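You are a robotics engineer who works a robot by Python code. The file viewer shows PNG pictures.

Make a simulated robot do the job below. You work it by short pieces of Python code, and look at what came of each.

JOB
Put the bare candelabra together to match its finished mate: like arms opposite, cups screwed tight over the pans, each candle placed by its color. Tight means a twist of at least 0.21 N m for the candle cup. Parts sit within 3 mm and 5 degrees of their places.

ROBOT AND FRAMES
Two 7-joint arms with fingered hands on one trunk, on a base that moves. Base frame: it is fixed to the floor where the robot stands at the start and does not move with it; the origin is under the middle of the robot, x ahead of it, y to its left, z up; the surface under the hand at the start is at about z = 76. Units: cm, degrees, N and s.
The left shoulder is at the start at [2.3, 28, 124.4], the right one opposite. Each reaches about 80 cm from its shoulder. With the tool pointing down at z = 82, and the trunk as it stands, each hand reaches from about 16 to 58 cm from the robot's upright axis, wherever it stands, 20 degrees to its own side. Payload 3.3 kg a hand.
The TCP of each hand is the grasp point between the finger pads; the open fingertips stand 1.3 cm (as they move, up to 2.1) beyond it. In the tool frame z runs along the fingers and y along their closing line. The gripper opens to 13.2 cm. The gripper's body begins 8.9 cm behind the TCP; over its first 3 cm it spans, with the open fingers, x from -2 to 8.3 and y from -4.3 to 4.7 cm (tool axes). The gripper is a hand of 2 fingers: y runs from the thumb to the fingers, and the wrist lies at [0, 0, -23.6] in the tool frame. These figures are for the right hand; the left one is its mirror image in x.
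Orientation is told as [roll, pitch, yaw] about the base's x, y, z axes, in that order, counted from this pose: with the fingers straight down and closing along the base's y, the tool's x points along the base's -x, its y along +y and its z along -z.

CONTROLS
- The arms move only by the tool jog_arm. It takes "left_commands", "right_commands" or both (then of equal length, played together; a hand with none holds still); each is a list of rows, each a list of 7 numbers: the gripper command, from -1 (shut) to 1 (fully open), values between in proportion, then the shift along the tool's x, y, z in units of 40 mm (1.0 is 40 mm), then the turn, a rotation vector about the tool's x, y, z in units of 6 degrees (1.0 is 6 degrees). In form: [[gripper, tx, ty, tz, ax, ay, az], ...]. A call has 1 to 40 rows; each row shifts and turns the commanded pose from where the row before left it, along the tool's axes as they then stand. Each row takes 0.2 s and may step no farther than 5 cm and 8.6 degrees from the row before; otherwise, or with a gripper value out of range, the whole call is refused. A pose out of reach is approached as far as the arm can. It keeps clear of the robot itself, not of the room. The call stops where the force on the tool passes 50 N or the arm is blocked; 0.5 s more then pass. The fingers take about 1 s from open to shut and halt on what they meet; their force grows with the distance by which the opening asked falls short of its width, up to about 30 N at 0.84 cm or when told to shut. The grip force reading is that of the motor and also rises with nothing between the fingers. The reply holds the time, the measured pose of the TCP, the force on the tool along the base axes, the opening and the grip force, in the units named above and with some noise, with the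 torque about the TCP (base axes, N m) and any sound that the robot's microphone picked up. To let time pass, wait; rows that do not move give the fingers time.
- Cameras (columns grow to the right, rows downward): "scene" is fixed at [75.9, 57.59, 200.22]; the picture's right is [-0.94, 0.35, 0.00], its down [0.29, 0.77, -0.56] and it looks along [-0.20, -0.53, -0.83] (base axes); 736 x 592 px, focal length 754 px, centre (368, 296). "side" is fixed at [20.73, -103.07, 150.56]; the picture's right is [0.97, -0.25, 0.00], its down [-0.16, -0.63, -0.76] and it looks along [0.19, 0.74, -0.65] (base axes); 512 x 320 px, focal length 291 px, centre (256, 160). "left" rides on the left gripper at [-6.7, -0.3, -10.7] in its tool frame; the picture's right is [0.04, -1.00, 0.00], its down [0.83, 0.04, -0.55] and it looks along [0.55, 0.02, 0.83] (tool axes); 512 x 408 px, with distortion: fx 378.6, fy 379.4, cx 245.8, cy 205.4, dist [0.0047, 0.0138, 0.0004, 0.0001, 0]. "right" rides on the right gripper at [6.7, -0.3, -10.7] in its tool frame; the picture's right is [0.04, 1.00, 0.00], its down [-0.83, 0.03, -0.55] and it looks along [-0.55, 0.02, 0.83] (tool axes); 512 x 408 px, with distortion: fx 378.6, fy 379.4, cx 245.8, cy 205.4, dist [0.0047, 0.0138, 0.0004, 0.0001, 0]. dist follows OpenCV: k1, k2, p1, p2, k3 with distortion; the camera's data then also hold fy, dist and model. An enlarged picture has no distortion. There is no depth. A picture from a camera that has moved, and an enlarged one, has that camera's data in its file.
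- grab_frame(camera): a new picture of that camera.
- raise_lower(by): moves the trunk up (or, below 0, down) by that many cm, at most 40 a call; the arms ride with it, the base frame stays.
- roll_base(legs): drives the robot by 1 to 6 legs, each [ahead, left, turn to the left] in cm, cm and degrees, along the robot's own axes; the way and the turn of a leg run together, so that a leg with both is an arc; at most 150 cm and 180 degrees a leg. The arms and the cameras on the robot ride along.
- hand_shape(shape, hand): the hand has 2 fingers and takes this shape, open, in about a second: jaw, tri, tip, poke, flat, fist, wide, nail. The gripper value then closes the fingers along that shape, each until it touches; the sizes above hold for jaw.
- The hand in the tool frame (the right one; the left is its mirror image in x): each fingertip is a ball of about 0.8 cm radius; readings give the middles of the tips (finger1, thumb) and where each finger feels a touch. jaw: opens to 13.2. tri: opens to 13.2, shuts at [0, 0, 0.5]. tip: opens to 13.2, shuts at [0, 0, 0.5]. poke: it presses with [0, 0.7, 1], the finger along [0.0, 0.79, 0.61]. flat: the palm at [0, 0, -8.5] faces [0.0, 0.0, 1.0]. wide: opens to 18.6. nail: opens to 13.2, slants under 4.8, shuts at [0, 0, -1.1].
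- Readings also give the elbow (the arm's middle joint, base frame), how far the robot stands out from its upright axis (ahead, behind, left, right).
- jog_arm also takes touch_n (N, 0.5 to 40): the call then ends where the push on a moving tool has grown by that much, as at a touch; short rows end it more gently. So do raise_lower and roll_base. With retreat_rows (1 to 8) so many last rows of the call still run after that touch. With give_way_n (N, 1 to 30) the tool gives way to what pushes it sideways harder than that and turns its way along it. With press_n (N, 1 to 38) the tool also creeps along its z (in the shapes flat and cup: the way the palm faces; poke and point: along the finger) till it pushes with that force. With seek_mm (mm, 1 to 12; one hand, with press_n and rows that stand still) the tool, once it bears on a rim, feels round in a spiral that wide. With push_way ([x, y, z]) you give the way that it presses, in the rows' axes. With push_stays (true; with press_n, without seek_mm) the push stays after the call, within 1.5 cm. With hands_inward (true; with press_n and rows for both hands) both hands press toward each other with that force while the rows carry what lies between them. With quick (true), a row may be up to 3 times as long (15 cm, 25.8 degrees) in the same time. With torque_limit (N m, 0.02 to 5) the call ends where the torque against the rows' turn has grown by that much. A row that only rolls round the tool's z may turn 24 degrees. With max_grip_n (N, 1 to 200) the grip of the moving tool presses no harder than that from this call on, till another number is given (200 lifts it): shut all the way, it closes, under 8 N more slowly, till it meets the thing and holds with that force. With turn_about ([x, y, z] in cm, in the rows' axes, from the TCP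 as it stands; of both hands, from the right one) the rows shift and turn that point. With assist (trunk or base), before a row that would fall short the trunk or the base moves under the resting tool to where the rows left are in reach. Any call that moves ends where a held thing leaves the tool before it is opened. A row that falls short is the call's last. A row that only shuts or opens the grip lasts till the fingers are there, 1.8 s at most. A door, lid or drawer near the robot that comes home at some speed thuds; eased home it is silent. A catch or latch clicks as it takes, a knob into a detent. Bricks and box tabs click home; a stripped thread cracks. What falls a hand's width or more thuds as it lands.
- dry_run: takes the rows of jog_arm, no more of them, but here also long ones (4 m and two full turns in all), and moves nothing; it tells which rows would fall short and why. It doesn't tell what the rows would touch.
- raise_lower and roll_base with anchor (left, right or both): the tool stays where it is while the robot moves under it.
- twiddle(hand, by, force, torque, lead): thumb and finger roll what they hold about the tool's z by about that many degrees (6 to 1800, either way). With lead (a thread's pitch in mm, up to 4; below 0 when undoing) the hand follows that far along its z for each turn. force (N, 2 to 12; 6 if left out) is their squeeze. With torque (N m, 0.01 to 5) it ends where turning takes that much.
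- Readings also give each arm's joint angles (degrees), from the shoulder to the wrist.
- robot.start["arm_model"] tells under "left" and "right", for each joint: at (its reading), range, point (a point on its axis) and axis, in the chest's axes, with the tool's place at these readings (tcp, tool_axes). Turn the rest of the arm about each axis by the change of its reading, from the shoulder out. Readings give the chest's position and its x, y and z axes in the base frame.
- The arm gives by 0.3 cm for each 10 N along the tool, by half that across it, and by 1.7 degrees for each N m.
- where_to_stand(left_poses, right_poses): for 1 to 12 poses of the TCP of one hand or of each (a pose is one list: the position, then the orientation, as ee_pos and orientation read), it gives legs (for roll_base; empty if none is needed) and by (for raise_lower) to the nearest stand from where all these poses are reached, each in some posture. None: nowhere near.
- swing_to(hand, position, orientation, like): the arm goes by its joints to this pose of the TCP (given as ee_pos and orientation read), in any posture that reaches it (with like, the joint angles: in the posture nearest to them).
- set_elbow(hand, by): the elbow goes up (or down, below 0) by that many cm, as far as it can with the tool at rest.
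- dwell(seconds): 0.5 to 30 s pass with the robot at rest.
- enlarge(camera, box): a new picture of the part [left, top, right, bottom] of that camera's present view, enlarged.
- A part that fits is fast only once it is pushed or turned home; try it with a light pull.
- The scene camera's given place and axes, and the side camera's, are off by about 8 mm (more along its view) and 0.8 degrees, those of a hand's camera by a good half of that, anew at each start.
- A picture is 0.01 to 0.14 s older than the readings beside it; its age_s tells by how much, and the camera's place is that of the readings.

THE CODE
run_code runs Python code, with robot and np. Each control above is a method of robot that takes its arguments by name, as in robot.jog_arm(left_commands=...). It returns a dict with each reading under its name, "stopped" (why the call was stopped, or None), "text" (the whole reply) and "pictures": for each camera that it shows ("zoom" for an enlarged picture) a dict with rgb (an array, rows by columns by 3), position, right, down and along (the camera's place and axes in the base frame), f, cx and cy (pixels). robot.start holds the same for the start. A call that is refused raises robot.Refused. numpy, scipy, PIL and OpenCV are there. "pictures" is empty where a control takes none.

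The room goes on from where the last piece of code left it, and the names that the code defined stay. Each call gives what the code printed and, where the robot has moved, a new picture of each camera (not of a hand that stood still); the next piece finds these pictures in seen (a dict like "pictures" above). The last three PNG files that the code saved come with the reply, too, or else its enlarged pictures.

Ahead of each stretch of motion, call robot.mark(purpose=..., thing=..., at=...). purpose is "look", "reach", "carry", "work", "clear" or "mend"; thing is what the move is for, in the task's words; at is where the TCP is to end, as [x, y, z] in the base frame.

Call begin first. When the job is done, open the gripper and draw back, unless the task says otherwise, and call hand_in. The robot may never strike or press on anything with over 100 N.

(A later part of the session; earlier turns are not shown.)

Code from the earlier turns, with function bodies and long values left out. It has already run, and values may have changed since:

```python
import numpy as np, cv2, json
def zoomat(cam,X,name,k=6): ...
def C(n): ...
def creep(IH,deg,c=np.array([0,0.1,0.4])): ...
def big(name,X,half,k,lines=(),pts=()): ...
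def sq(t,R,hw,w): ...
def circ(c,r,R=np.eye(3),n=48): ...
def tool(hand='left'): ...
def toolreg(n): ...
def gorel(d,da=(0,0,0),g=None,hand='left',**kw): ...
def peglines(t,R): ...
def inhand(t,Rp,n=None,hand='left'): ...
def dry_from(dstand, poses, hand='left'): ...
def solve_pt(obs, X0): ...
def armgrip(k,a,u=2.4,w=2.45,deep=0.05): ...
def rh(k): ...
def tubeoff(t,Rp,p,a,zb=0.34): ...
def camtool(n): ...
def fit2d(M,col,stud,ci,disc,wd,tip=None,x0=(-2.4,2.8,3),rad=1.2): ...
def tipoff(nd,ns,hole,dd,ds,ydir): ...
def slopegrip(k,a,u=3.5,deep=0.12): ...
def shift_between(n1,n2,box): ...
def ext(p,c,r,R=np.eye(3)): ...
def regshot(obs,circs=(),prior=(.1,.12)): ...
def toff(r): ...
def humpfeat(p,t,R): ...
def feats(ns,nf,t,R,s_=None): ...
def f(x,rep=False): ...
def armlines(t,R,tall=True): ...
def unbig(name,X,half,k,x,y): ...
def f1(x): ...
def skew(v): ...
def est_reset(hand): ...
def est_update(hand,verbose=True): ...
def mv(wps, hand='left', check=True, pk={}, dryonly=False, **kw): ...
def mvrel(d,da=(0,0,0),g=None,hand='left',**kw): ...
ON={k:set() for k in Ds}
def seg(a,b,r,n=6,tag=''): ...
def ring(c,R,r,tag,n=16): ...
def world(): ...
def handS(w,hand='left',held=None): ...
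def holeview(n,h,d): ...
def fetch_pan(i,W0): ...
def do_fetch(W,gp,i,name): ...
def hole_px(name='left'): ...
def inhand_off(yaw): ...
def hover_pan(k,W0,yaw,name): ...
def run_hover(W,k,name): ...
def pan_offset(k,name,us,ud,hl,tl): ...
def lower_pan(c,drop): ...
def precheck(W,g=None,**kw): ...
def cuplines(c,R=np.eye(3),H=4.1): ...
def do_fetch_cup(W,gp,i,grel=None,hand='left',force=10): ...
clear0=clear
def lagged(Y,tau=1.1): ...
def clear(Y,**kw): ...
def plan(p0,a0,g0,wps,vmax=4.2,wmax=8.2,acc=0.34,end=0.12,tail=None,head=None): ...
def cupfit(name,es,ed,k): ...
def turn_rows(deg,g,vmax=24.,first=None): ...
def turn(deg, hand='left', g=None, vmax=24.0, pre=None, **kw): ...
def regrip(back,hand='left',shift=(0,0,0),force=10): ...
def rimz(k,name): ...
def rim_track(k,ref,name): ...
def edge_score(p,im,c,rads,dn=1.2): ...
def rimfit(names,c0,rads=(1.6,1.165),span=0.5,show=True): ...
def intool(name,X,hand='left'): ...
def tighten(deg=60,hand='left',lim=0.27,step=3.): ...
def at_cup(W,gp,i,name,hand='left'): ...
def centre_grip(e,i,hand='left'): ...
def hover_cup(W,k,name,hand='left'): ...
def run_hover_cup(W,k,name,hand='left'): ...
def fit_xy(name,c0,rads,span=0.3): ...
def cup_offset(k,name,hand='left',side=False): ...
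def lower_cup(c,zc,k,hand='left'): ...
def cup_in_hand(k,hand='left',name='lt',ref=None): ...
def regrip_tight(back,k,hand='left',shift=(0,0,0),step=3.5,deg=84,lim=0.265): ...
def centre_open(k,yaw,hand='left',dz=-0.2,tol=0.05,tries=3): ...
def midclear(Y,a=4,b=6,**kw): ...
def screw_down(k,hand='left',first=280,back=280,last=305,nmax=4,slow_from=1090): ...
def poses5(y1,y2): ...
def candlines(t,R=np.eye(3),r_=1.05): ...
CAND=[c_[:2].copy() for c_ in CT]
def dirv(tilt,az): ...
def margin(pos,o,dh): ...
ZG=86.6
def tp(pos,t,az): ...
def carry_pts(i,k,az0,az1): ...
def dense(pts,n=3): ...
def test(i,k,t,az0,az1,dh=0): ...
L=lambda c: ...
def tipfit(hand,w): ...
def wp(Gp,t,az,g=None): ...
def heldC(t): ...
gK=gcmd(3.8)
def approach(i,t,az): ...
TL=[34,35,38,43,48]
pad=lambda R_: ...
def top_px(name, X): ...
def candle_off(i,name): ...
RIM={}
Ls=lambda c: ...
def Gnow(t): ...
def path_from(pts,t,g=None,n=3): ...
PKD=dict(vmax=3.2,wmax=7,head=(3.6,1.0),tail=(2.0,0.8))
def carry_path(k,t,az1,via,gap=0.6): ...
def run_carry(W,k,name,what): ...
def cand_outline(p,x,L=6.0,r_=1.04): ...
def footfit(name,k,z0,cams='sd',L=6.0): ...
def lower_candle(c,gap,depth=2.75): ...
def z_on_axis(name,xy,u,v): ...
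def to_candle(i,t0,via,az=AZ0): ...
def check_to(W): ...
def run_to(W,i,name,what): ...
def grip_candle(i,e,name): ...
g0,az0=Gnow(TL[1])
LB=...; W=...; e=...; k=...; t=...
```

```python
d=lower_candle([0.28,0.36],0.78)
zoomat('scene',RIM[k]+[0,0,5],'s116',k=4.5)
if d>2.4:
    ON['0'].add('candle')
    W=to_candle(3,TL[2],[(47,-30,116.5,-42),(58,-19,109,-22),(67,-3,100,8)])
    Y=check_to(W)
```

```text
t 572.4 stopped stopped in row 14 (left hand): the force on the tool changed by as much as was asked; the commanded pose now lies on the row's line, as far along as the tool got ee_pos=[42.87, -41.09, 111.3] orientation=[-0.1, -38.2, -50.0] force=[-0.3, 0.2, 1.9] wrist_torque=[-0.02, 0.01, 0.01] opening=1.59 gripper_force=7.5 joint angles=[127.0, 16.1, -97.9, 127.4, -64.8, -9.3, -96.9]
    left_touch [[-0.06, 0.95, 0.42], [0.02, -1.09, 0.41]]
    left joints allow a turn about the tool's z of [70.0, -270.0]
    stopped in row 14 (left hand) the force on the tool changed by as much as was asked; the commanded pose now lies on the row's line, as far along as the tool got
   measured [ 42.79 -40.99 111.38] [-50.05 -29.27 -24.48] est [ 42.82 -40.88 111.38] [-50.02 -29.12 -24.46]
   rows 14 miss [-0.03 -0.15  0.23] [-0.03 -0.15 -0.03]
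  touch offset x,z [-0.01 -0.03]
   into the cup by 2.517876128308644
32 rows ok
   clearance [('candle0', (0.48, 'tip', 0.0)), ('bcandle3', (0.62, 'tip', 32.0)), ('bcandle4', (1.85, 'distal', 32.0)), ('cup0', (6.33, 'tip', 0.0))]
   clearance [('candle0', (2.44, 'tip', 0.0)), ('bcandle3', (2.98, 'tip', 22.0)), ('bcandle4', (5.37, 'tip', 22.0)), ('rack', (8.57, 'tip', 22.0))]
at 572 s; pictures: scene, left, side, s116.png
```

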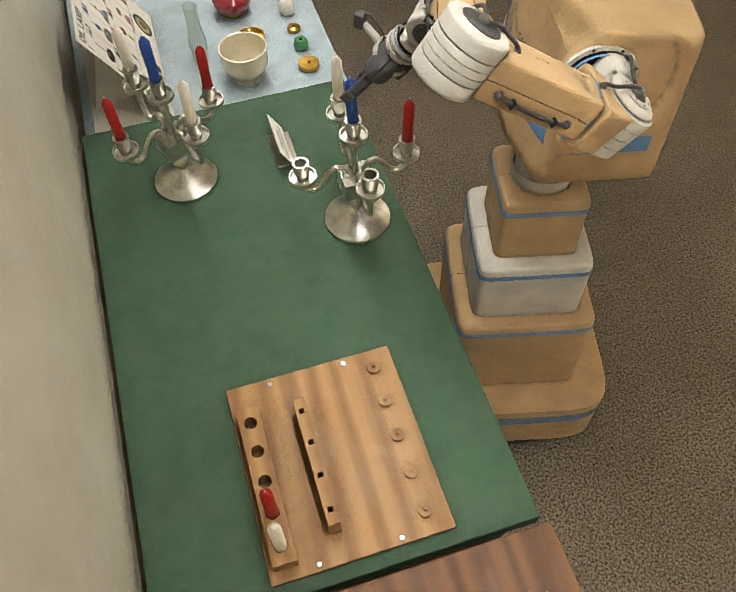

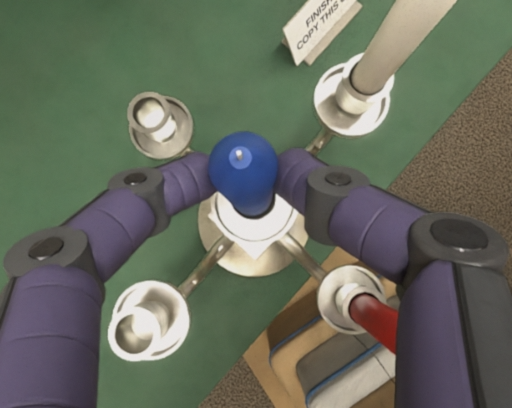

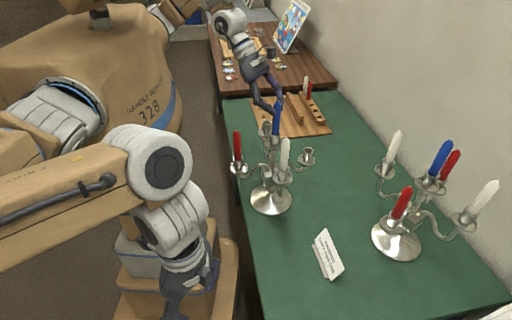

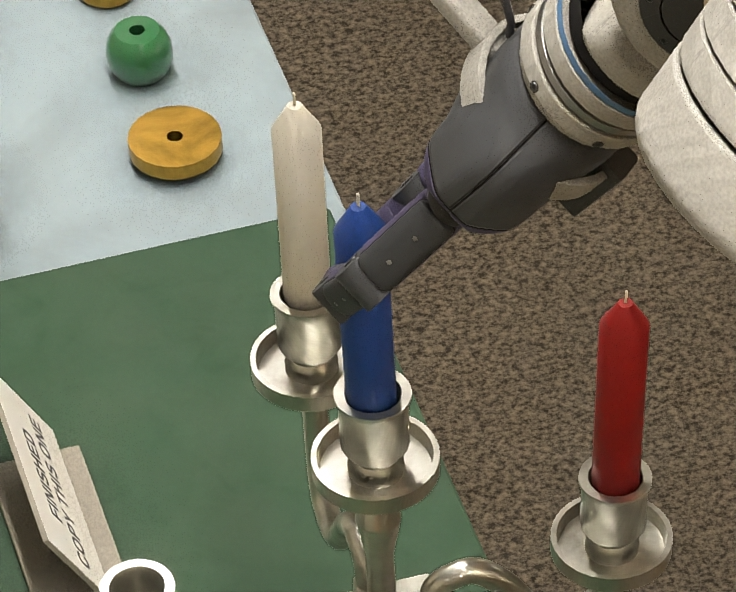

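```python
e=run_to(W,3,'117','red candle'); print(e)
```

```text
t 574.3 stopped None ee_pos=[42.82, -40.93, 111.41] orientation=[0.0, -38.2, -50.0] force=[1.2, -0.4, 0.5] wrist_torque=[-0.05, 0.05, 0.01] opening=3.81 gripper_force=0.2 joint angles=[127.0, 16.2, -98.0, 127.5, -64.8, -9.3, -97.0]
    left_mean force [-0.16, 0.03, 0.44]
    right_mean force [-0.12, -0.01, -0.01]
    left joints allow a turn about the tool's z of [70.0, -270.0]
t 581.8 stopped None ee_pos=[77.93, 13.99, 86.92] orientation=[0.2, -43.0, 30.1] force=[-0.7, 0.3, 0.3] wrist_torque=[0.0, 0.01, -0.01] opening=3.53 gripper_force=0.0 joint angles=[80.4, 45.2, -121.0, 38.9, -31.9, -11.3, -126.0]
    left joints allow a turn about the tool's z of [60.0, -360.0]
   measured [77.9  14.07 86.97] [ 30.14  21.77 -37.16] est [77.91 14.02 87.  ] [ 30.04  21.53 -37.21]
   rows 32 miss [-0.05  0.09 -0.06] [0.14 0.27 0.08]
off [ 0.08 -0.1  -0.05]
[ 0.08 -0.1  -0.05]
at 582 s; pictures: scene, left, side, o.png
```

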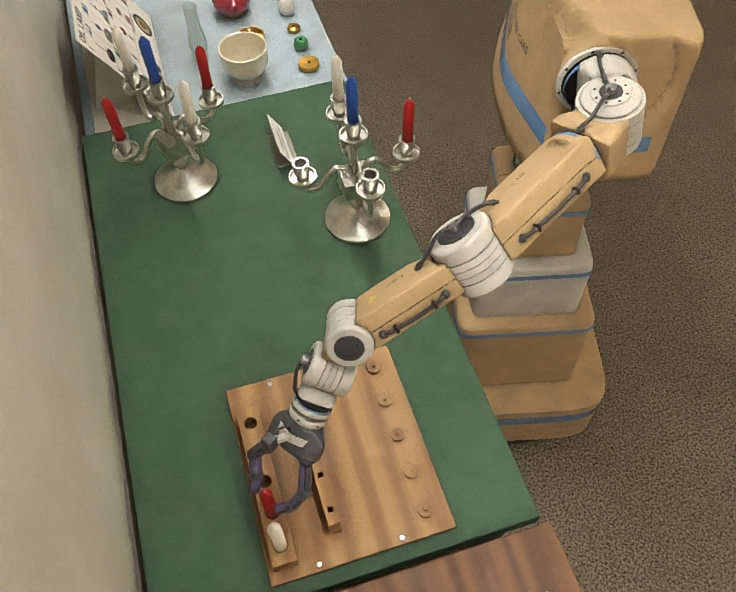

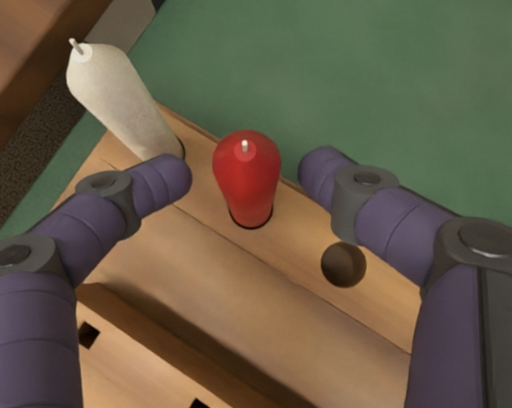

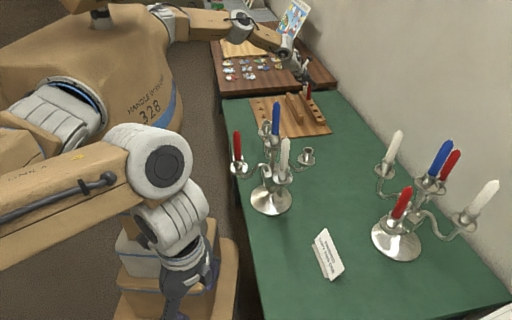

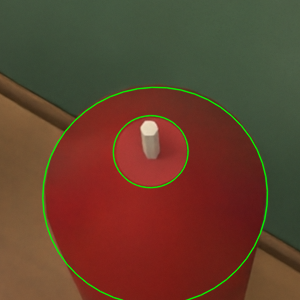

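```python
robot.mark(purpose="reach",thing="red candle",at=[77.95,13.98,87.0])
e=grip_candle(3,e,'118'); t=TL[3]; k='+x'
for az1,via in [(-60,[(67,-8,100,0),(59,-28,106,-40),(55,-38,108.3,-57)]),(-80,[(67,-8,100,-5),(60,-28,106,-55),(55.5,-38,108.3,-77)]),(-40,[(68,-8,100,5),(60,-28,106,-25),(55,-38,108.3,-38)]),(-20,[(68,-8,100,12),(60,-28,106,-8),(55,-38,108.3,-18)])]:
    W=carry_path(k,t,az1,via,gap=0.65)
    print('az1',az1)
    Y=mv(W,dryonly=True,pk=PKD)
    if Y is not None: clear(Y,held=heldC(t),w=2.0)
```

```text
t 583.2 stopped None ee_pos=[77.95, 14.0, 86.93] orientation=[0.3, -43.1, 30.0] force=[-0.3, 0.4, -0.1] wrist_torque=[0.01, -0.01, 0.02] opening=1.62 gripper_force=8.0 joint angles=[80.4, 45.2, -121.0, 38.8, -31.9, -11.3, -126.1]
    left_mean force [-0.12, 0.18, 0.02]
    left_touch [[0.01, 1.09, 0.52], [0.02, -0.84, 0.38]]
    right_mean force [-0.21, -0.04, -0.16]
    left joints allow a turn about the tool's z of [60.0, -360.0]
  touch offset x,z [ 0.01 -0.07]
off [-0.1   0.1  -0.05]
az1 -60
30 rows ok
   clearance [('cup+x', (0.96, 'held', 30.0)), ('bcandle4', (2.11, 'distal', 2.0)), ('candle0', (2.53, 'prox', 30.0)), ('rack', (6.19, 'held', 0.5))]
   clearance [('cup+x', (1.0, 'held', 33.0)), ('bcandle4', (2.11, 'distal', 2.9)), ('candle0', (2.53, 'prox', 33.0)), ('rack', (6.13, 'held', 8.6))]
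az1 -80
31 rows ok
   clearance [('cup+x', (0.96, 'held', 31.0)), ('bcandle4', (2.11, 'distal', 2.0)), ('candle0', (3.26, 'prox', 30.3)), ('rack', (6.19, 'held', 0.5))]
   clearance [('cup+x', (0.99, 'held', 34.0)), ('bcandle4', (2.11, 'distal', 2.9)), ('candle0', (3.28, 'prox', 34.0)), ('rack', (6.11, 'held', 8.6))]
az1 -40
30 rows ok
   clearance [('candle0', (0.71, 'palm', 30.0)), ('cup+x', (0.96, 'held', 30.0)), ('bcandle4', (2.11, 'distal', 2.0)), ('rack', (6.19, 'held', 0.5))]
   clearance [('candle0', (0.73, 'palm', 33.0)), ('cup+x', (1.0, 'held', 33.0)), ('bcandle4', (2.11, 'distal', 2.9)), ('rack', (6.19, 'held', 1.2))]
az1 -20
30 rows ok
   clearance [('candle0', (-0.46, 'palm', 30.0)), ('cup+x', (0.96, 'held', 30.0)), ('bcandle4', (2.11, 'distal', 2.0)), ('rack', (6.19, 'held', 0.5))]
   clearance [('candle0', (-0.44, 'palm', 33.0)), ('cup+x', (1.0, 'held', 33.0)), ('bcandle4', (2.11, 'distal', 2.9)), ('rack', (6.19, 'held', 1.2))]
at 583 s; pictures: scene, left, side, o.png
```

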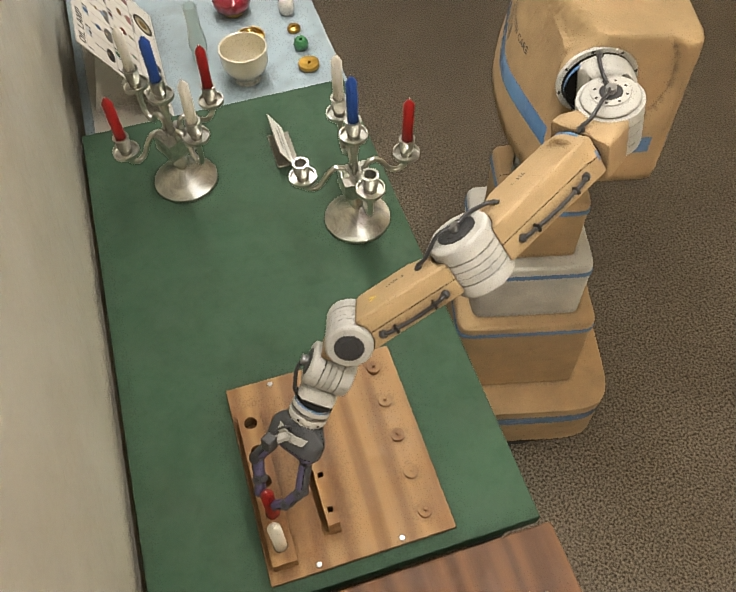

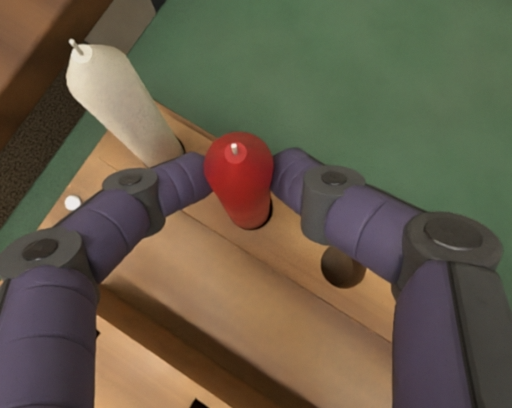

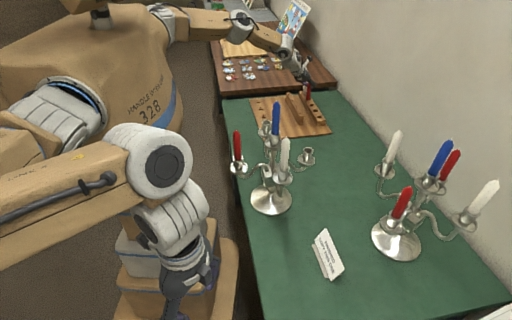

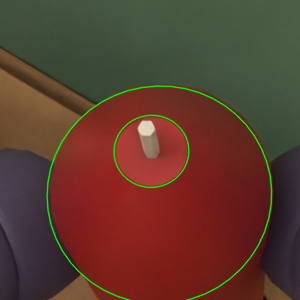

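```python
for az1,via in [(-70,[(67,-8,100,-3),(60,-28,106,-48),(55.5,-38,108.3,-67)]),(-80,[(67,-8,100,-5),(60,-28,106,-55),(55.5,-38,108.3,-77)])]:
    W=carry_path(k,t,az1,via,gap=0.65)
    c=RIM[k]; Ge=np.r_[c[:2],c[2]+LB-2.6]; d0=dirv(t,az1)
    W2=W+[wp(Ge,t,az1,None),wp(Ge,t,az1,gK),wp(Ge-2.8*d0,t,az1,gK),wp(Ge-6.2*d0,t,az1+2,gK)]
    print('az1',az1)
    Y=mv(W2,dryonly=True,pk=PKD)
    if Y is not None: clear0(Y,n=6)
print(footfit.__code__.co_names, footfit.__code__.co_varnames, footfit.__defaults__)
```

```text
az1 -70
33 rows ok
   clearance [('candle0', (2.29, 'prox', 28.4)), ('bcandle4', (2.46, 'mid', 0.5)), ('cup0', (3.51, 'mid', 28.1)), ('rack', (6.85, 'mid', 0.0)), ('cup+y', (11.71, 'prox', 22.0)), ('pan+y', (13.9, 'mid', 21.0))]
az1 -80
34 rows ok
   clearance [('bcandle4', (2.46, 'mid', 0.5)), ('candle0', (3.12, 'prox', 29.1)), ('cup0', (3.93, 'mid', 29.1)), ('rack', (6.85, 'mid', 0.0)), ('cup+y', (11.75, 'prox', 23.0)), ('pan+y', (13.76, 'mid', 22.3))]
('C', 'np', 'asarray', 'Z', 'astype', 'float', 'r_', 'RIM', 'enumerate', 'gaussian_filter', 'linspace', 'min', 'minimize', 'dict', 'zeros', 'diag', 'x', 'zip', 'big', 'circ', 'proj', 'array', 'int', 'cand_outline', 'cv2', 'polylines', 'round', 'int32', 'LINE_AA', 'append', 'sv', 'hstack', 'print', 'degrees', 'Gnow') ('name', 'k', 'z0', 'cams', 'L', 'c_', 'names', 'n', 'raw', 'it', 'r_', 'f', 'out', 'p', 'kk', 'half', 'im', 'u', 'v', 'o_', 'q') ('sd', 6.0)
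at 583 s; pictures: scene, side
```

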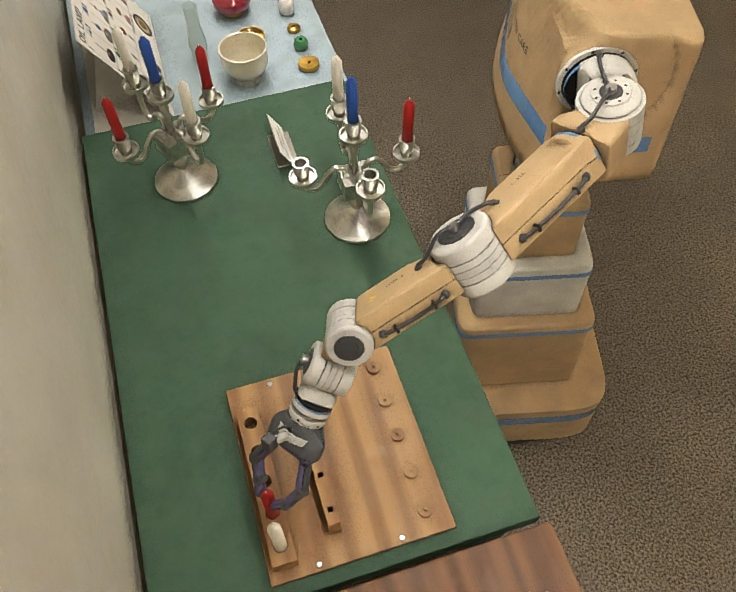

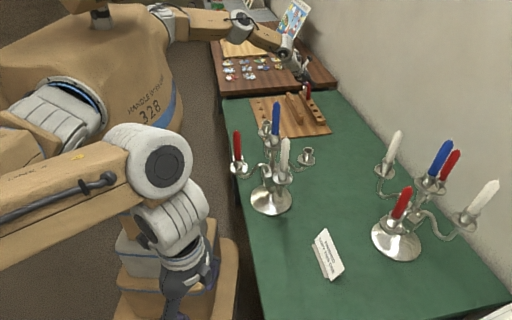

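```python
W=carry_path(k,t,-75,[(67,-8,100,-4),(60,-28,106,-51),(55.5,-38,108.3,-72)],gap=0.65)
Y=mv(W,dryonly=True,pk=PKD); clear(Y,held=heldC(t),w=2.0)
r=run_carry(W,k,'119','red candle')
x=footfit('119',k,Gnow(t)[0][2]-9.5); print(x)
```

```text
30 rows ok
   clearance [('cup+x', (0.96, 'held', 30.0)), ('bcandle4', (2.11, 'distal', 2.0)), ('candle0', (2.98, 'prox', 29.8)), ('rack', (6.19, 'held', 0.5))]
   clearance [('cup+x', (1.0, 'held', 33.0)), ('bcandle4', (2.11, 'distal', 2.9)), ('candle0', (2.99, 'prox', 32.5)), ('rack', (6.11, 'held', 8.6))]
t 590.3 stopped None ee_pos=[53.47, -41.9, 106.92] orientation=[-0.2, -43.0, -74.5] force=[0.9, 0.1, -0.6] wrist_torque=[0.03, -0.01, -0.02] opening=1.49 gripper_force=8.4 joint angles=[110.6, 32.3, -108.1, 103.5, -37.2, 1.7, -160.5]
    left_touch [[0.0, 1.15, 0.44], [-0.02, -0.91, 0.5]]
    left joints allow a turn about the tool's z of [20.0, -350.0]
   measured [ 53.43 -41.83 106.91] [-74.63 -41.59 -11.25] est [ 53.38 -41.83 106.87] [-74.95 -41.56 -11.15]
   rows 30 miss [0.09 0.   0.08] [ 0.37 -0.05 -0.12]
  touch offset x,z [-0.02 -0.05]
foot [ 53.57 -42.13  97.09] lean deg [0.37 1.47] cup-foot [-0.16  0.01 -0.79] grip-foot [-0.11  0.01  9.46]
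[ 53.57 -42.13  97.09   0.01   0.03]
at 590 s; pictures: scene, left, side, s119.png, d119.png, o.png
```

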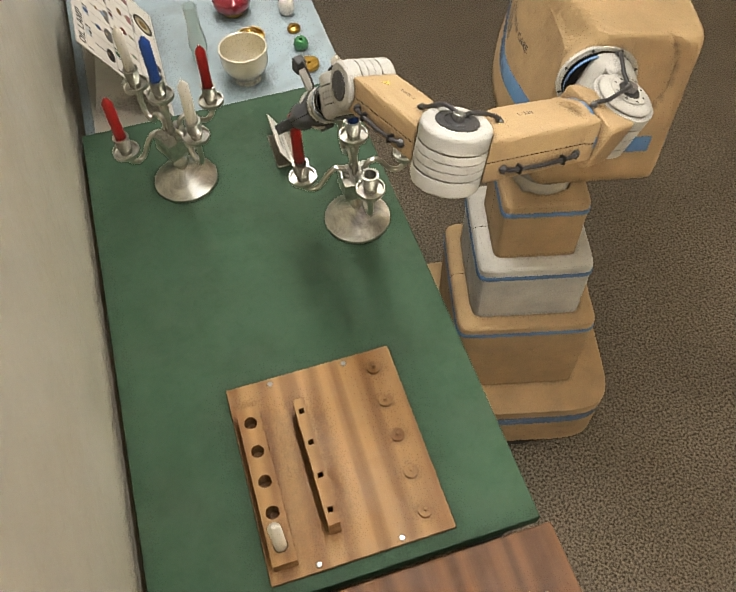

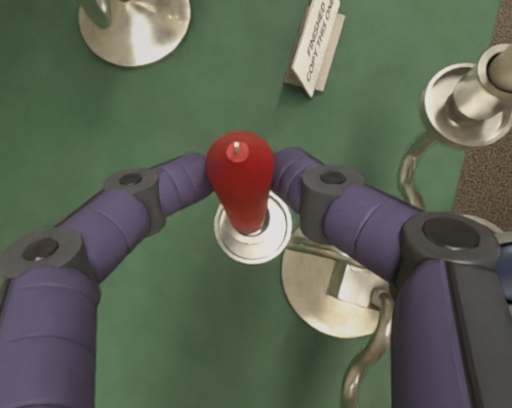

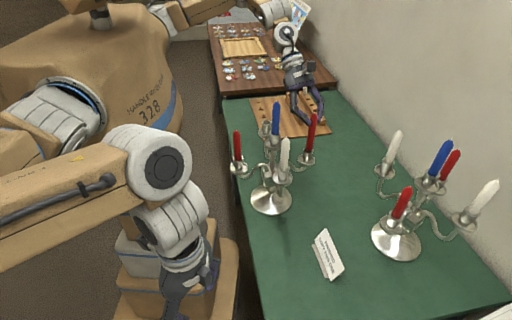

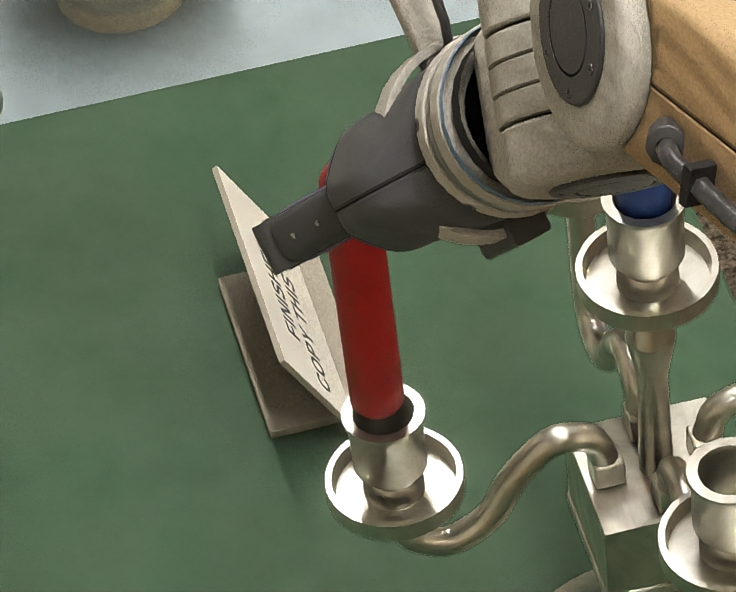

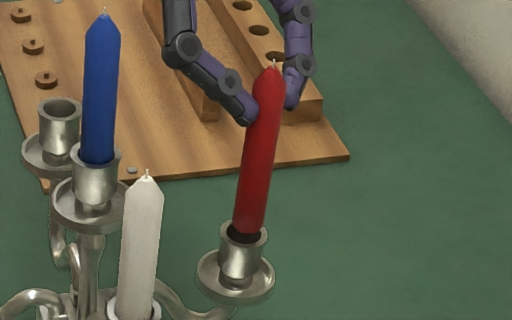

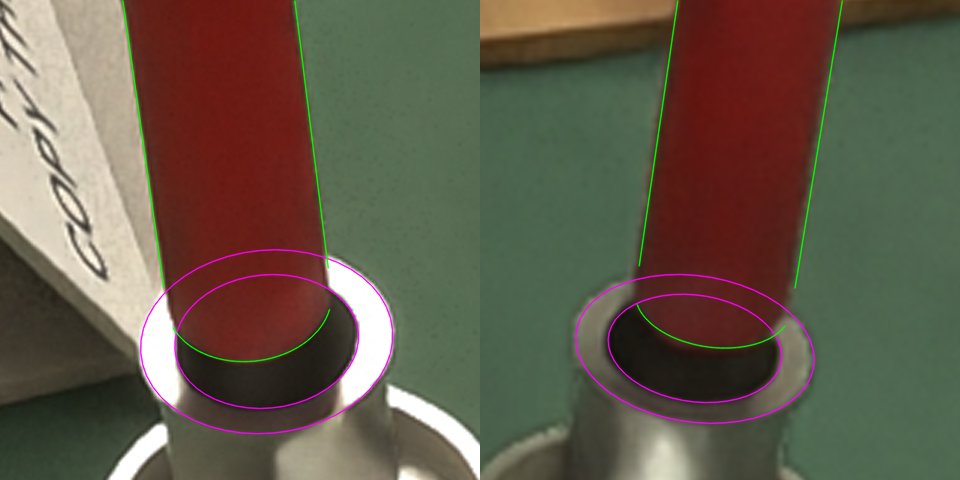

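```python
robot.mark(purpose="carry",thing="red candle",at=[53.3,-41.85,103.5])
d=lower_candle([-0.14,0.01],0.79)
zoomat('scene',RIM[k]+[0,0,6],'s120',k=5);zoomat('side',RIM[k]+[0,0,6],'d120',k=4.5)
```

```text
t 593.7 stopped stopped in row 14 (left hand): the force on the tool changed by as much as was asked; the commanded pose now lies on the row's line, as far along as the tool got ee_pos=[53.23, -41.83, 103.66] orientation=[-0.3, -43.0, -74.5] force=[0.3, -0.3, -0.2] wrist_torque=[0.0, -0.04, 0.0] opening=1.49 gripper_force=7.8 joint angles=[106.4, 32.4, -109.5, 103.8, -34.4, -1.8, -163.1]
    left_touch [[0.0, 1.09, 0.59], [0.04, -0.95, 0.53]]
    left joints allow a turn about the tool's z of [10.0, -350.0]
    stopped in row 14 (left hand) the force on the tool changed by as much as was asked; the commanded pose now lies on the row's line, as far along as the tool got
   measured [ 53.16 -41.79 103.65] [-74.65 -41.6  -11.16] est [ 53.21 -41.81 103.65] [-74.95 -41.56 -11.14]
   rows 14 miss [-0.08  0.03  0.32] [ 0.3  -0.04 -0.  ]
  touch offset x,z [0.01 0.04]
   into the cup by 2.4296613710094936
at 594 s; pictures: scene, left, side, s120.png, d120.png
```

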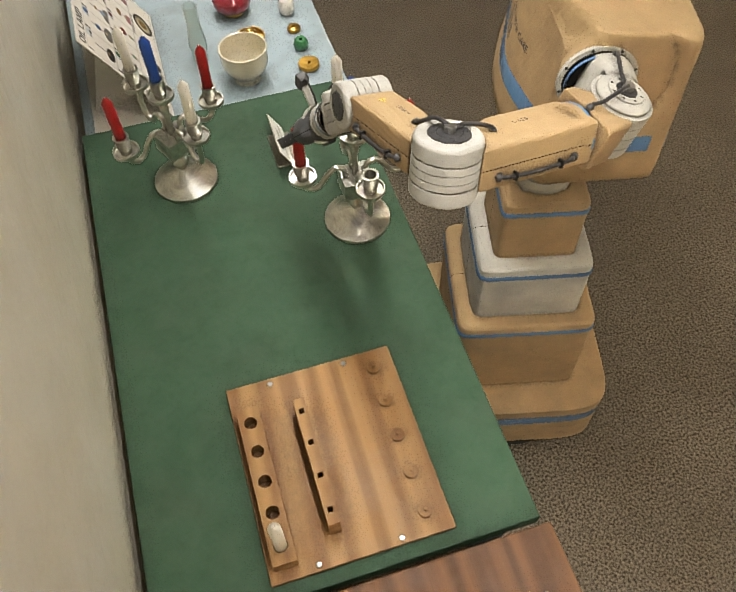

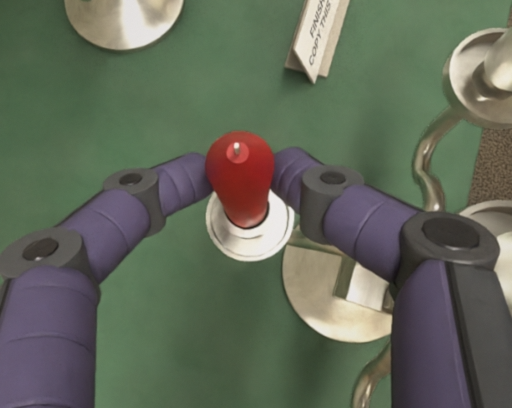

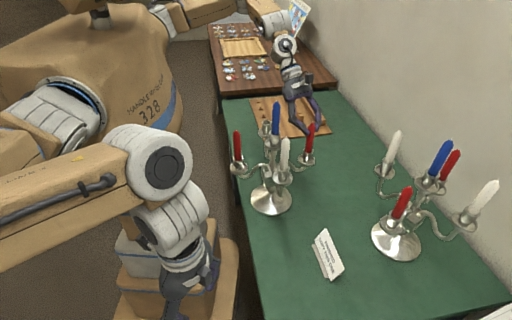

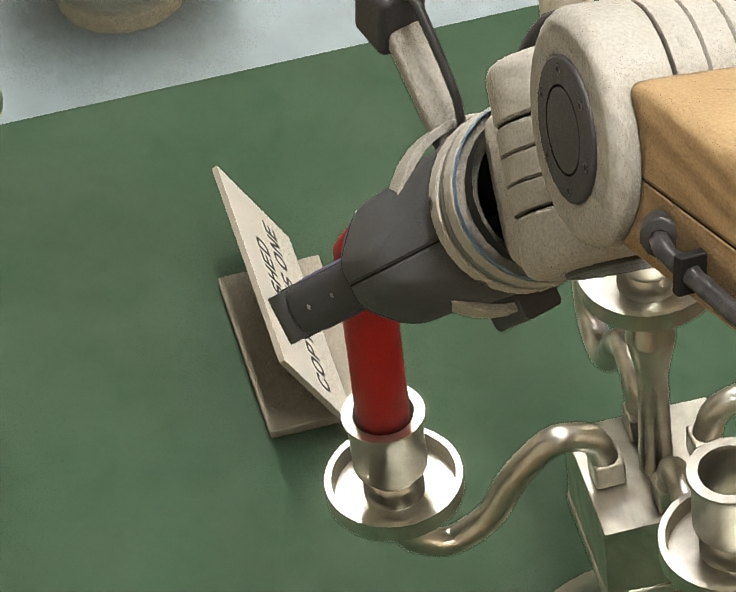

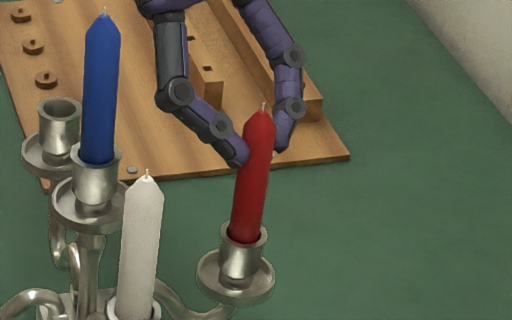

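```python
for kk,(u,v) in {'+x':(263.5,103),'0':(104.5,7),'-y':(147,170)}.items():
    z=z_on_axis('d120',RIM[kk][:2],u,v); print(kk,z, (z[0] if isinstance(z,(tuple,list)) else z)-RIM[kk][2] if np.ndim(z)==0 or isinstance(z,(tuple,list)) else '')
ON[k].add('candle')
W=to_candle(4,TL[3],[(57,-28,111,-58),(63,-13,105,-22),(69,3,100,10)])
Y=check_to(W)
```

```text
Traceback (most recent call last):
  File "code224", line 2, in <module>
    z=z_on_axis('d120',RIM[kk][:2],u,v); print(kk,z, (z[0] if isinstance(z,(tuple,list)) else z)-RIM[kk][2] if np.ndim(z)==0 or isinstance(z,(tuple,list)) else '')
                                                                                                               ~~~~~~~^^^
ValueError: setting an array element with a sequence. The requested array has an inhomogeneous shape after 1 dimensions. The detected shape was (2,) + inhomogeneous part.
at 594 s; pictures: none, as the robot has not moved
```

```python
for kk,(u,v) in {'+x':(263.5,103),'0':(104.5,7),'-y':(147,170)}.items():
    z=z_on_axis('d120',RIM[kk][:2],u,v); print(kk,z, z[0]-RIM[kk][2])
ON[k].add('candle')
W=to_candle(4,TL[3],[(57,-28,111,-58),(63,-13,105,-22),(69,3,100,10)])
Y=check_to(W)
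```

```text
+x (np.float64(106.67226030120774), array([1.26, 0.2 ])) 10.372448584168595
0 (np.float64(114.36414746115851), array([0.93, 0.06])) 10.261504616934914
-y (np.float64(110.5396550584976), array([1.32, 0.13])) 10.080379872541457
31 rows ok
   clearance [('bcandle4', (0.62, 'tip', 31.0)), ('candle+x', (0.76, 'tip', 0.0)), ('candle0', (2.52, 'prox', 0.5)), ('cup0', (3.19, 'prox', 0.0))]
   clearance [('candle+x', (3.11, 'tip', 0.0)), ('bcandle4', (3.18, 'tip', 21.0)), ('candle0', (3.65, 'prox', 0.0)), ('cup0', (5.55, 'mid', 0.0))]
at 594 s; pictures: scene, side
```

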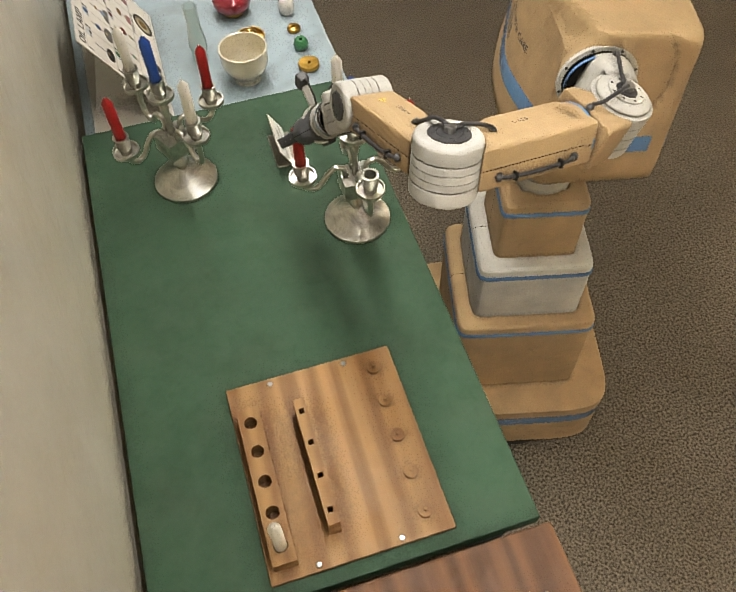

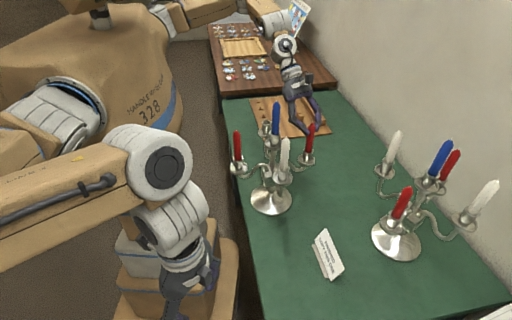

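```python
t4=TL[4];k4='+y';c=RIM[k4];zh=c[2]+LB+0.65
g0=np.r_[CAND[4],ZG]
def carry_pts(az1,via): return [(*g0,30),(g0[0],g0[1],g0[2]+4.0,30),(g0[0]-1.0,g0[1]-1.2,g0[2]+6.6,27)]+via+[(c[0],c[1],zh+1.3,az1),(c[0],c[1],zh,az1)]
for az1 in (-90,-80,-70,-60):
    via=[(67,-2,101,-2),(56,-18,109,az1*0.62),(46.5,-28,112.6,az1+3)]
    Wc=path_from(carry_pts(az1,via),t4,n=2)
    Ge=np.r_[c[:2],c[2]+LB-2.6]
    W2=W+Wc+[wp(Ge,t4,az1,None),wp(Ge+[0,0,6.5],t4,az1,gK)]
    print('az1',az1)
    Y=mv(W2,dryonly=True,pk=dict(vmax=6.0,wmax=13))
```

```text
az1 -90
31 rows ok
az1 -80
30 rows ok
az1 -70
30 rows ok
az1 -60
30 rows NOT RUN: left hand would fall short: row 26, 27, 28, 29, 30 (row 26: joint 4 at its end (1 is at the shoulder); short by 4.6 cm and 5.0 degrees; the last pose is in reach with the trunk moved by -5.0 cm; with assist the robot looks for a place from which the rows are in reach)
at 594 s; pictures: scene, side
```

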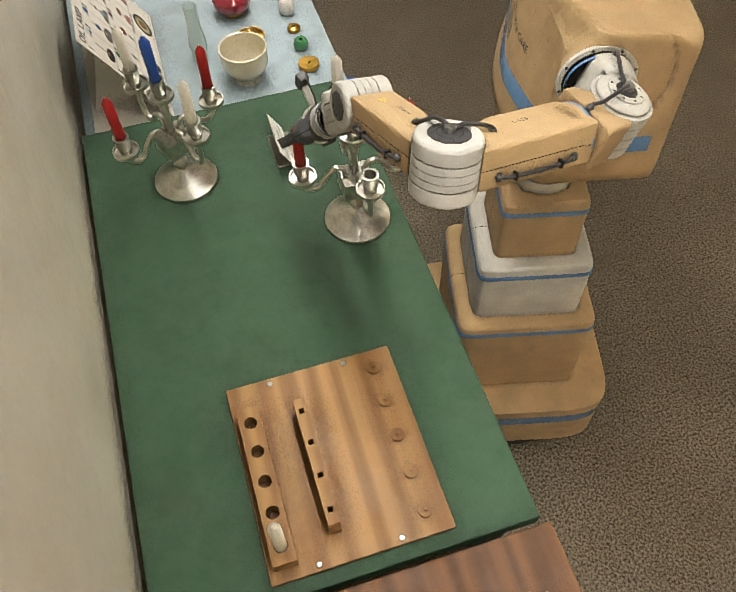

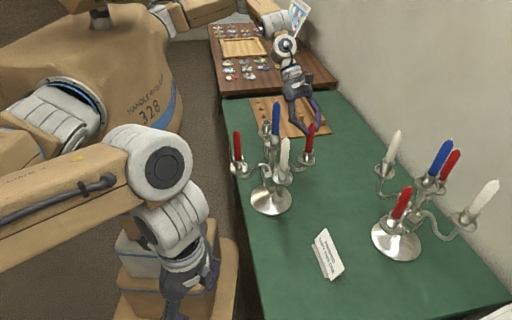

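```python
e=run_to(W,4,'121','white candle'); print(e)
```

```text
t 594.6 stopped None ee_pos=[53.23, -41.83, 103.66] orientation=[-0.3, -43.0, -74.5] force=[-0.5, -1.4, -0.1] wrist_torque=[0.0, -0.04, -0.02] opening=3.79 gripper_force=0.1 joint angles=[106.4, 32.4, -109.5, 103.8, -34.4, -1.8, -163.1]
    left_mean force [-0.03, -0.03, -0.12]
    right_mean force [0.13, 0.03, -0.28]
    left joints allow a turn about the tool's z of [10.0, -350.0]
t 601.9 stopped None ee_pos=[78.21, 19.54, 86.96] orientation=[0.0, -47.7, 30.0] force=[0.1, 0.1, 0.3] wrist_torque=[0.0, -0.01, -0.04] opening=3.42 gripper_force=0.1 joint angles=[75.1, 47.2, -122.5, 31.8, -22.0, -8.0, -128.0]
    left joints allow a turn about the tool's z of [60.0, -360.0]
   measured [78.2  19.52 86.93] [ 29.98  23.94 -41.38] est [78.22 19.49 86.95] [ 30.03  24.   -41.53]
   rows 31 miss [-0.07  0.05 -0.07] [-0.02 -0.06  0.19]
off [ 0.07 -0.12  0.05]
[ 0.07 -0.12  0.05]
at 602 s; pictures: scene, left, side, o.png
```

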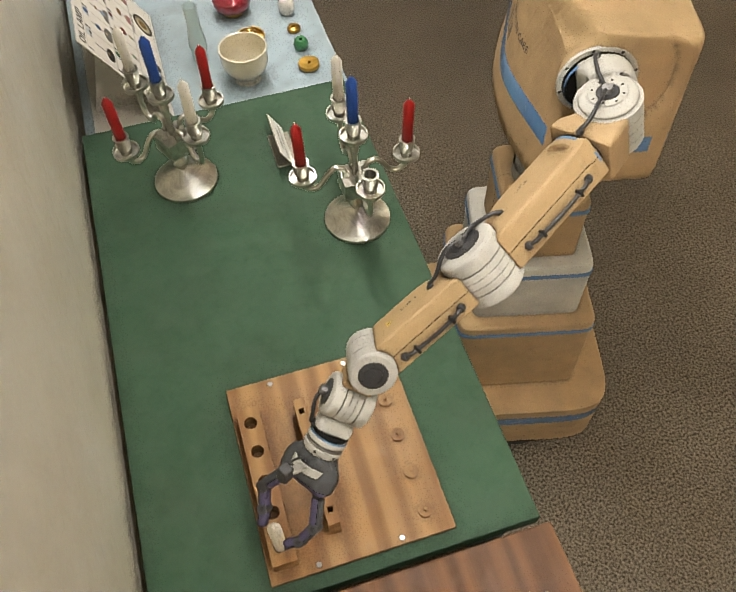

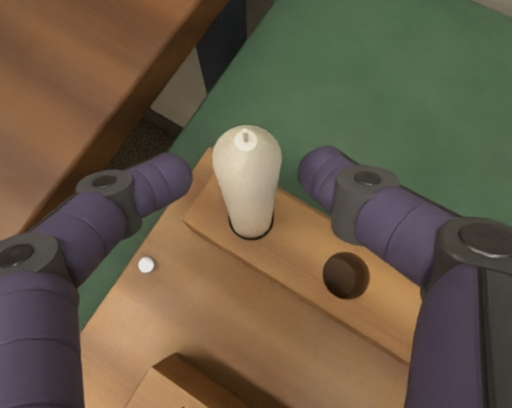

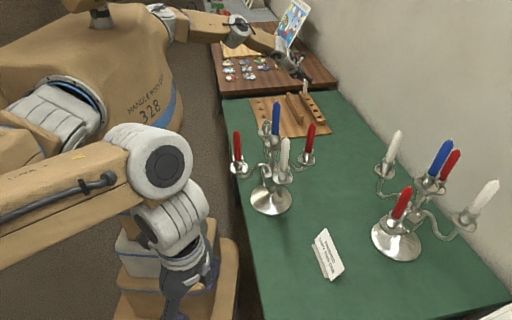

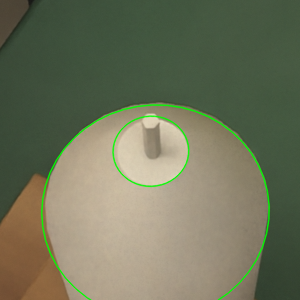

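```python
e=grip_candle(4,e,'122'); t=TL[4]; k='+y'
for az1 in (-85,-80,-75):
    via=[(67,-2,101,-2),(56,-17,109,az1*0.62),(46.5,-27.5,112.6,az1+3)]
    W=carry_path(k,t,az1,via,gap=0.65)
    print('az1',az1)
    Y=mv(W,dryonly=True,pk=PKD)
    if Y is not None: clear(Y,held=heldC(t),w=2.0)
    c=RIM[k]; Ge=np.r_[c[:2],c[2]+LB-2.6]; d0=dirv(t,az1)
    W2=W+[wp(Ge,t,az1,None),wp(Ge,t,az1,gK),wp(Ge-2.8*d0,t,az1,gK),wp(Ge-6.2*d0,t,az1+2,gK)]
    Y=mv(W2,dryonly=True,pk=PKD)
    if Y is not None: clear0(Y,n=4)
```

```text
t 603.2 stopped None ee_pos=[78.24, 19.52, 86.96] orientation=[0.0, -47.7, 30.0] force=[0.6, 0.2, 1.0] wrist_torque=[-0.03, 0.01, -0.04] opening=1.71 gripper_force=7.7 joint angles=[75.1, 47.1, -122.5, 31.7, -22.1, -7.9, -128.0]
    left_mean force [-0.1, 0.03, 0.05]
    left_touch [[-0.06, 1.1, 0.45], [-0.01, -0.94, 0.46]]
    right_mean force [0.04, -0.16, 0.01]
    left joints allow a turn about the tool's z of [60.0, -360.0]
  touch offset x,z [ 0.01 -0.02]
off [-0.11  0.06  0.05]
az1 -85
32 rows ok
   clearance [('cup+y', (0.97, 'held', 32.0)), ('stud+y', (4.35, 'held', 32.0)), ('pan+y', (5.0, 'held', 32.0)), ('rack', (6.16, 'held', 0.0))]
   clearance [('cup+y', (1.01, 'held', 35.0)), ('stud+y', (4.39, 'held', 35.0)), ('pan+y', (5.03, 'held', 35.0)), ('rack', (6.16, 'held', 0.0))]
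35 rows ok
   clearance [('rack', (6.79, 'mid', 0.0)), ('cup+y', (7.06, 'tip', 29.1)), ('candle0', (8.73, 'tip', 28.1)), ('pan+y', (15.37, 'tip', 25.0))]
az1 -80
31 rows ok
   clearance [('cup+y', (0.97, 'held', 31.0)), ('stud+y', (4.35, 'held', 31.0)), ('pan+y', (5.0, 'held', 31.0)), ('rack', (6.16, 'held', 0.0))]
   clearance [('cup+y', (1.01, 'held', 34.0)), ('stud+y', (4.39, 'held', 34.0)), ('pan+y', (5.03, 'held', 34.0)), ('rack', (6.16, 'held', 0.0))]
34 rows ok
   clearance [('rack', (6.79, 'mid', 0.0)), ('cup+y', (7.15, 'tip', 28.9)), ('candle0', (8.66, 'tip', 27.2)), ('pan+y', (15.41, 'tip', 24.0))]
az1 -75
31 rows ok
   clearance [('cup+y', (0.97, 'held', 31.0)), ('stud+y', (4.35, 'held', 31.0)), ('pan+y', (5.0, 'held', 31.0)), ('rack', (6.16, 'held', 0.0))]
   clearance [('cup+y', (1.01, 'held', 34.0)), ('stud+y', (4.39, 'held', 34.0)), ('pan+y', (5.03, 'held', 34.0)), ('rack', (6.16, 'held', 0.0))]
34 rows NOT RUN: left hand would fall short: row 32, 34 (row 32: joint 4 at its end (1 is at the shoulder); short by 0.7 cm and 0.0 degrees; the last pose is in reach with the trunk moved by -5.0 cm; with assist the robot looks for a place from which the rows are in reach)
at 603 s; pictures: scene, left, side, o.png
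```

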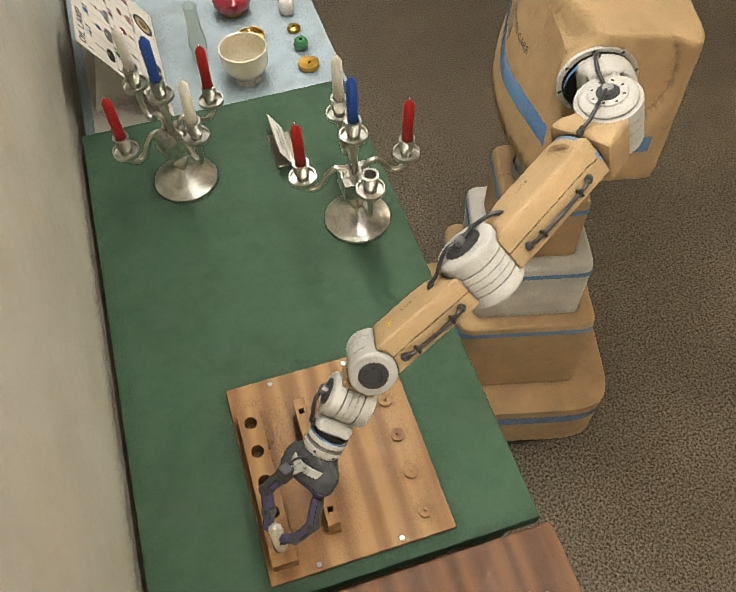

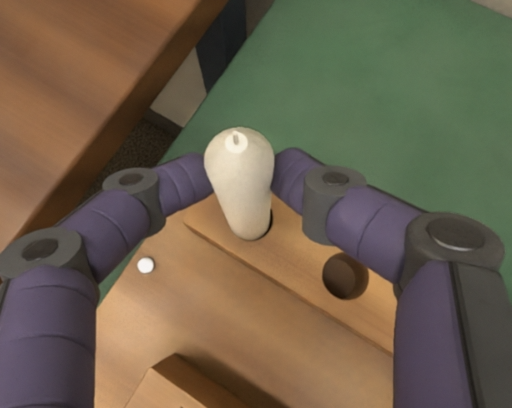

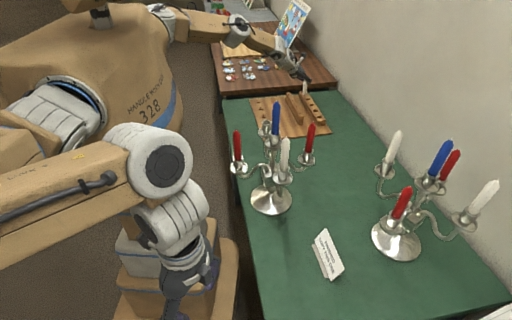

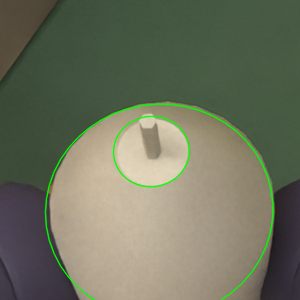

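```python
az1=-83
W=carry_path(k,t,az1,[(67,-2,101,-2),(56,-17,109,az1*0.62),(46.5,-27.5,112.6,az1+3)],gap=0.65)
r=run_carry(W,k,'123','white candle')
try:
    x=footfit('123',k,Gnow(t)[0][2]-9.5); print(x)
except Exception as ex: print(ex)
```

```text
t 610.7 stopped None ee_pos=[43.64, -30.38, 110.95] orientation=[-0.3, -48.0, -82.8] force=[-0.4, 0.0, -0.8] wrist_torque=[0.03, 0.01, -0.04] opening=1.73 gripper_force=8.3 joint angles=[119.0, 63.1, -105.1, 135.0, -40.2, 6.6, -164.3]
    left_touch [[-0.01, 1.09, 0.48], [0.07, -0.89, 0.46]]
    left joints allow a turn about the tool's z of [0.0, -330.0]
   measured [ 43.58 -30.33 110.97] [-82.93 -47.69  -5.73] est [ 43.57 -30.34 110.98] [-82.99 -47.64  -5.84]
   rows 32 miss [0.03 0.01 0.  ] [ 0.07 -0.04  0.12]
  touch offset x,z [ 0.07 -0.01]
foot [ 43.5  -30.76 101.24] lean deg [1.33 0.3 ] cup-foot [ 0.09  0.09 -0.77] grip-foot [0.11 0.1  9.44]
[ 43.5  -30.76 101.24   0.02   0.01]
at 611 s; pictures: scene, left, side, s123.png, d123.png, o.png
```

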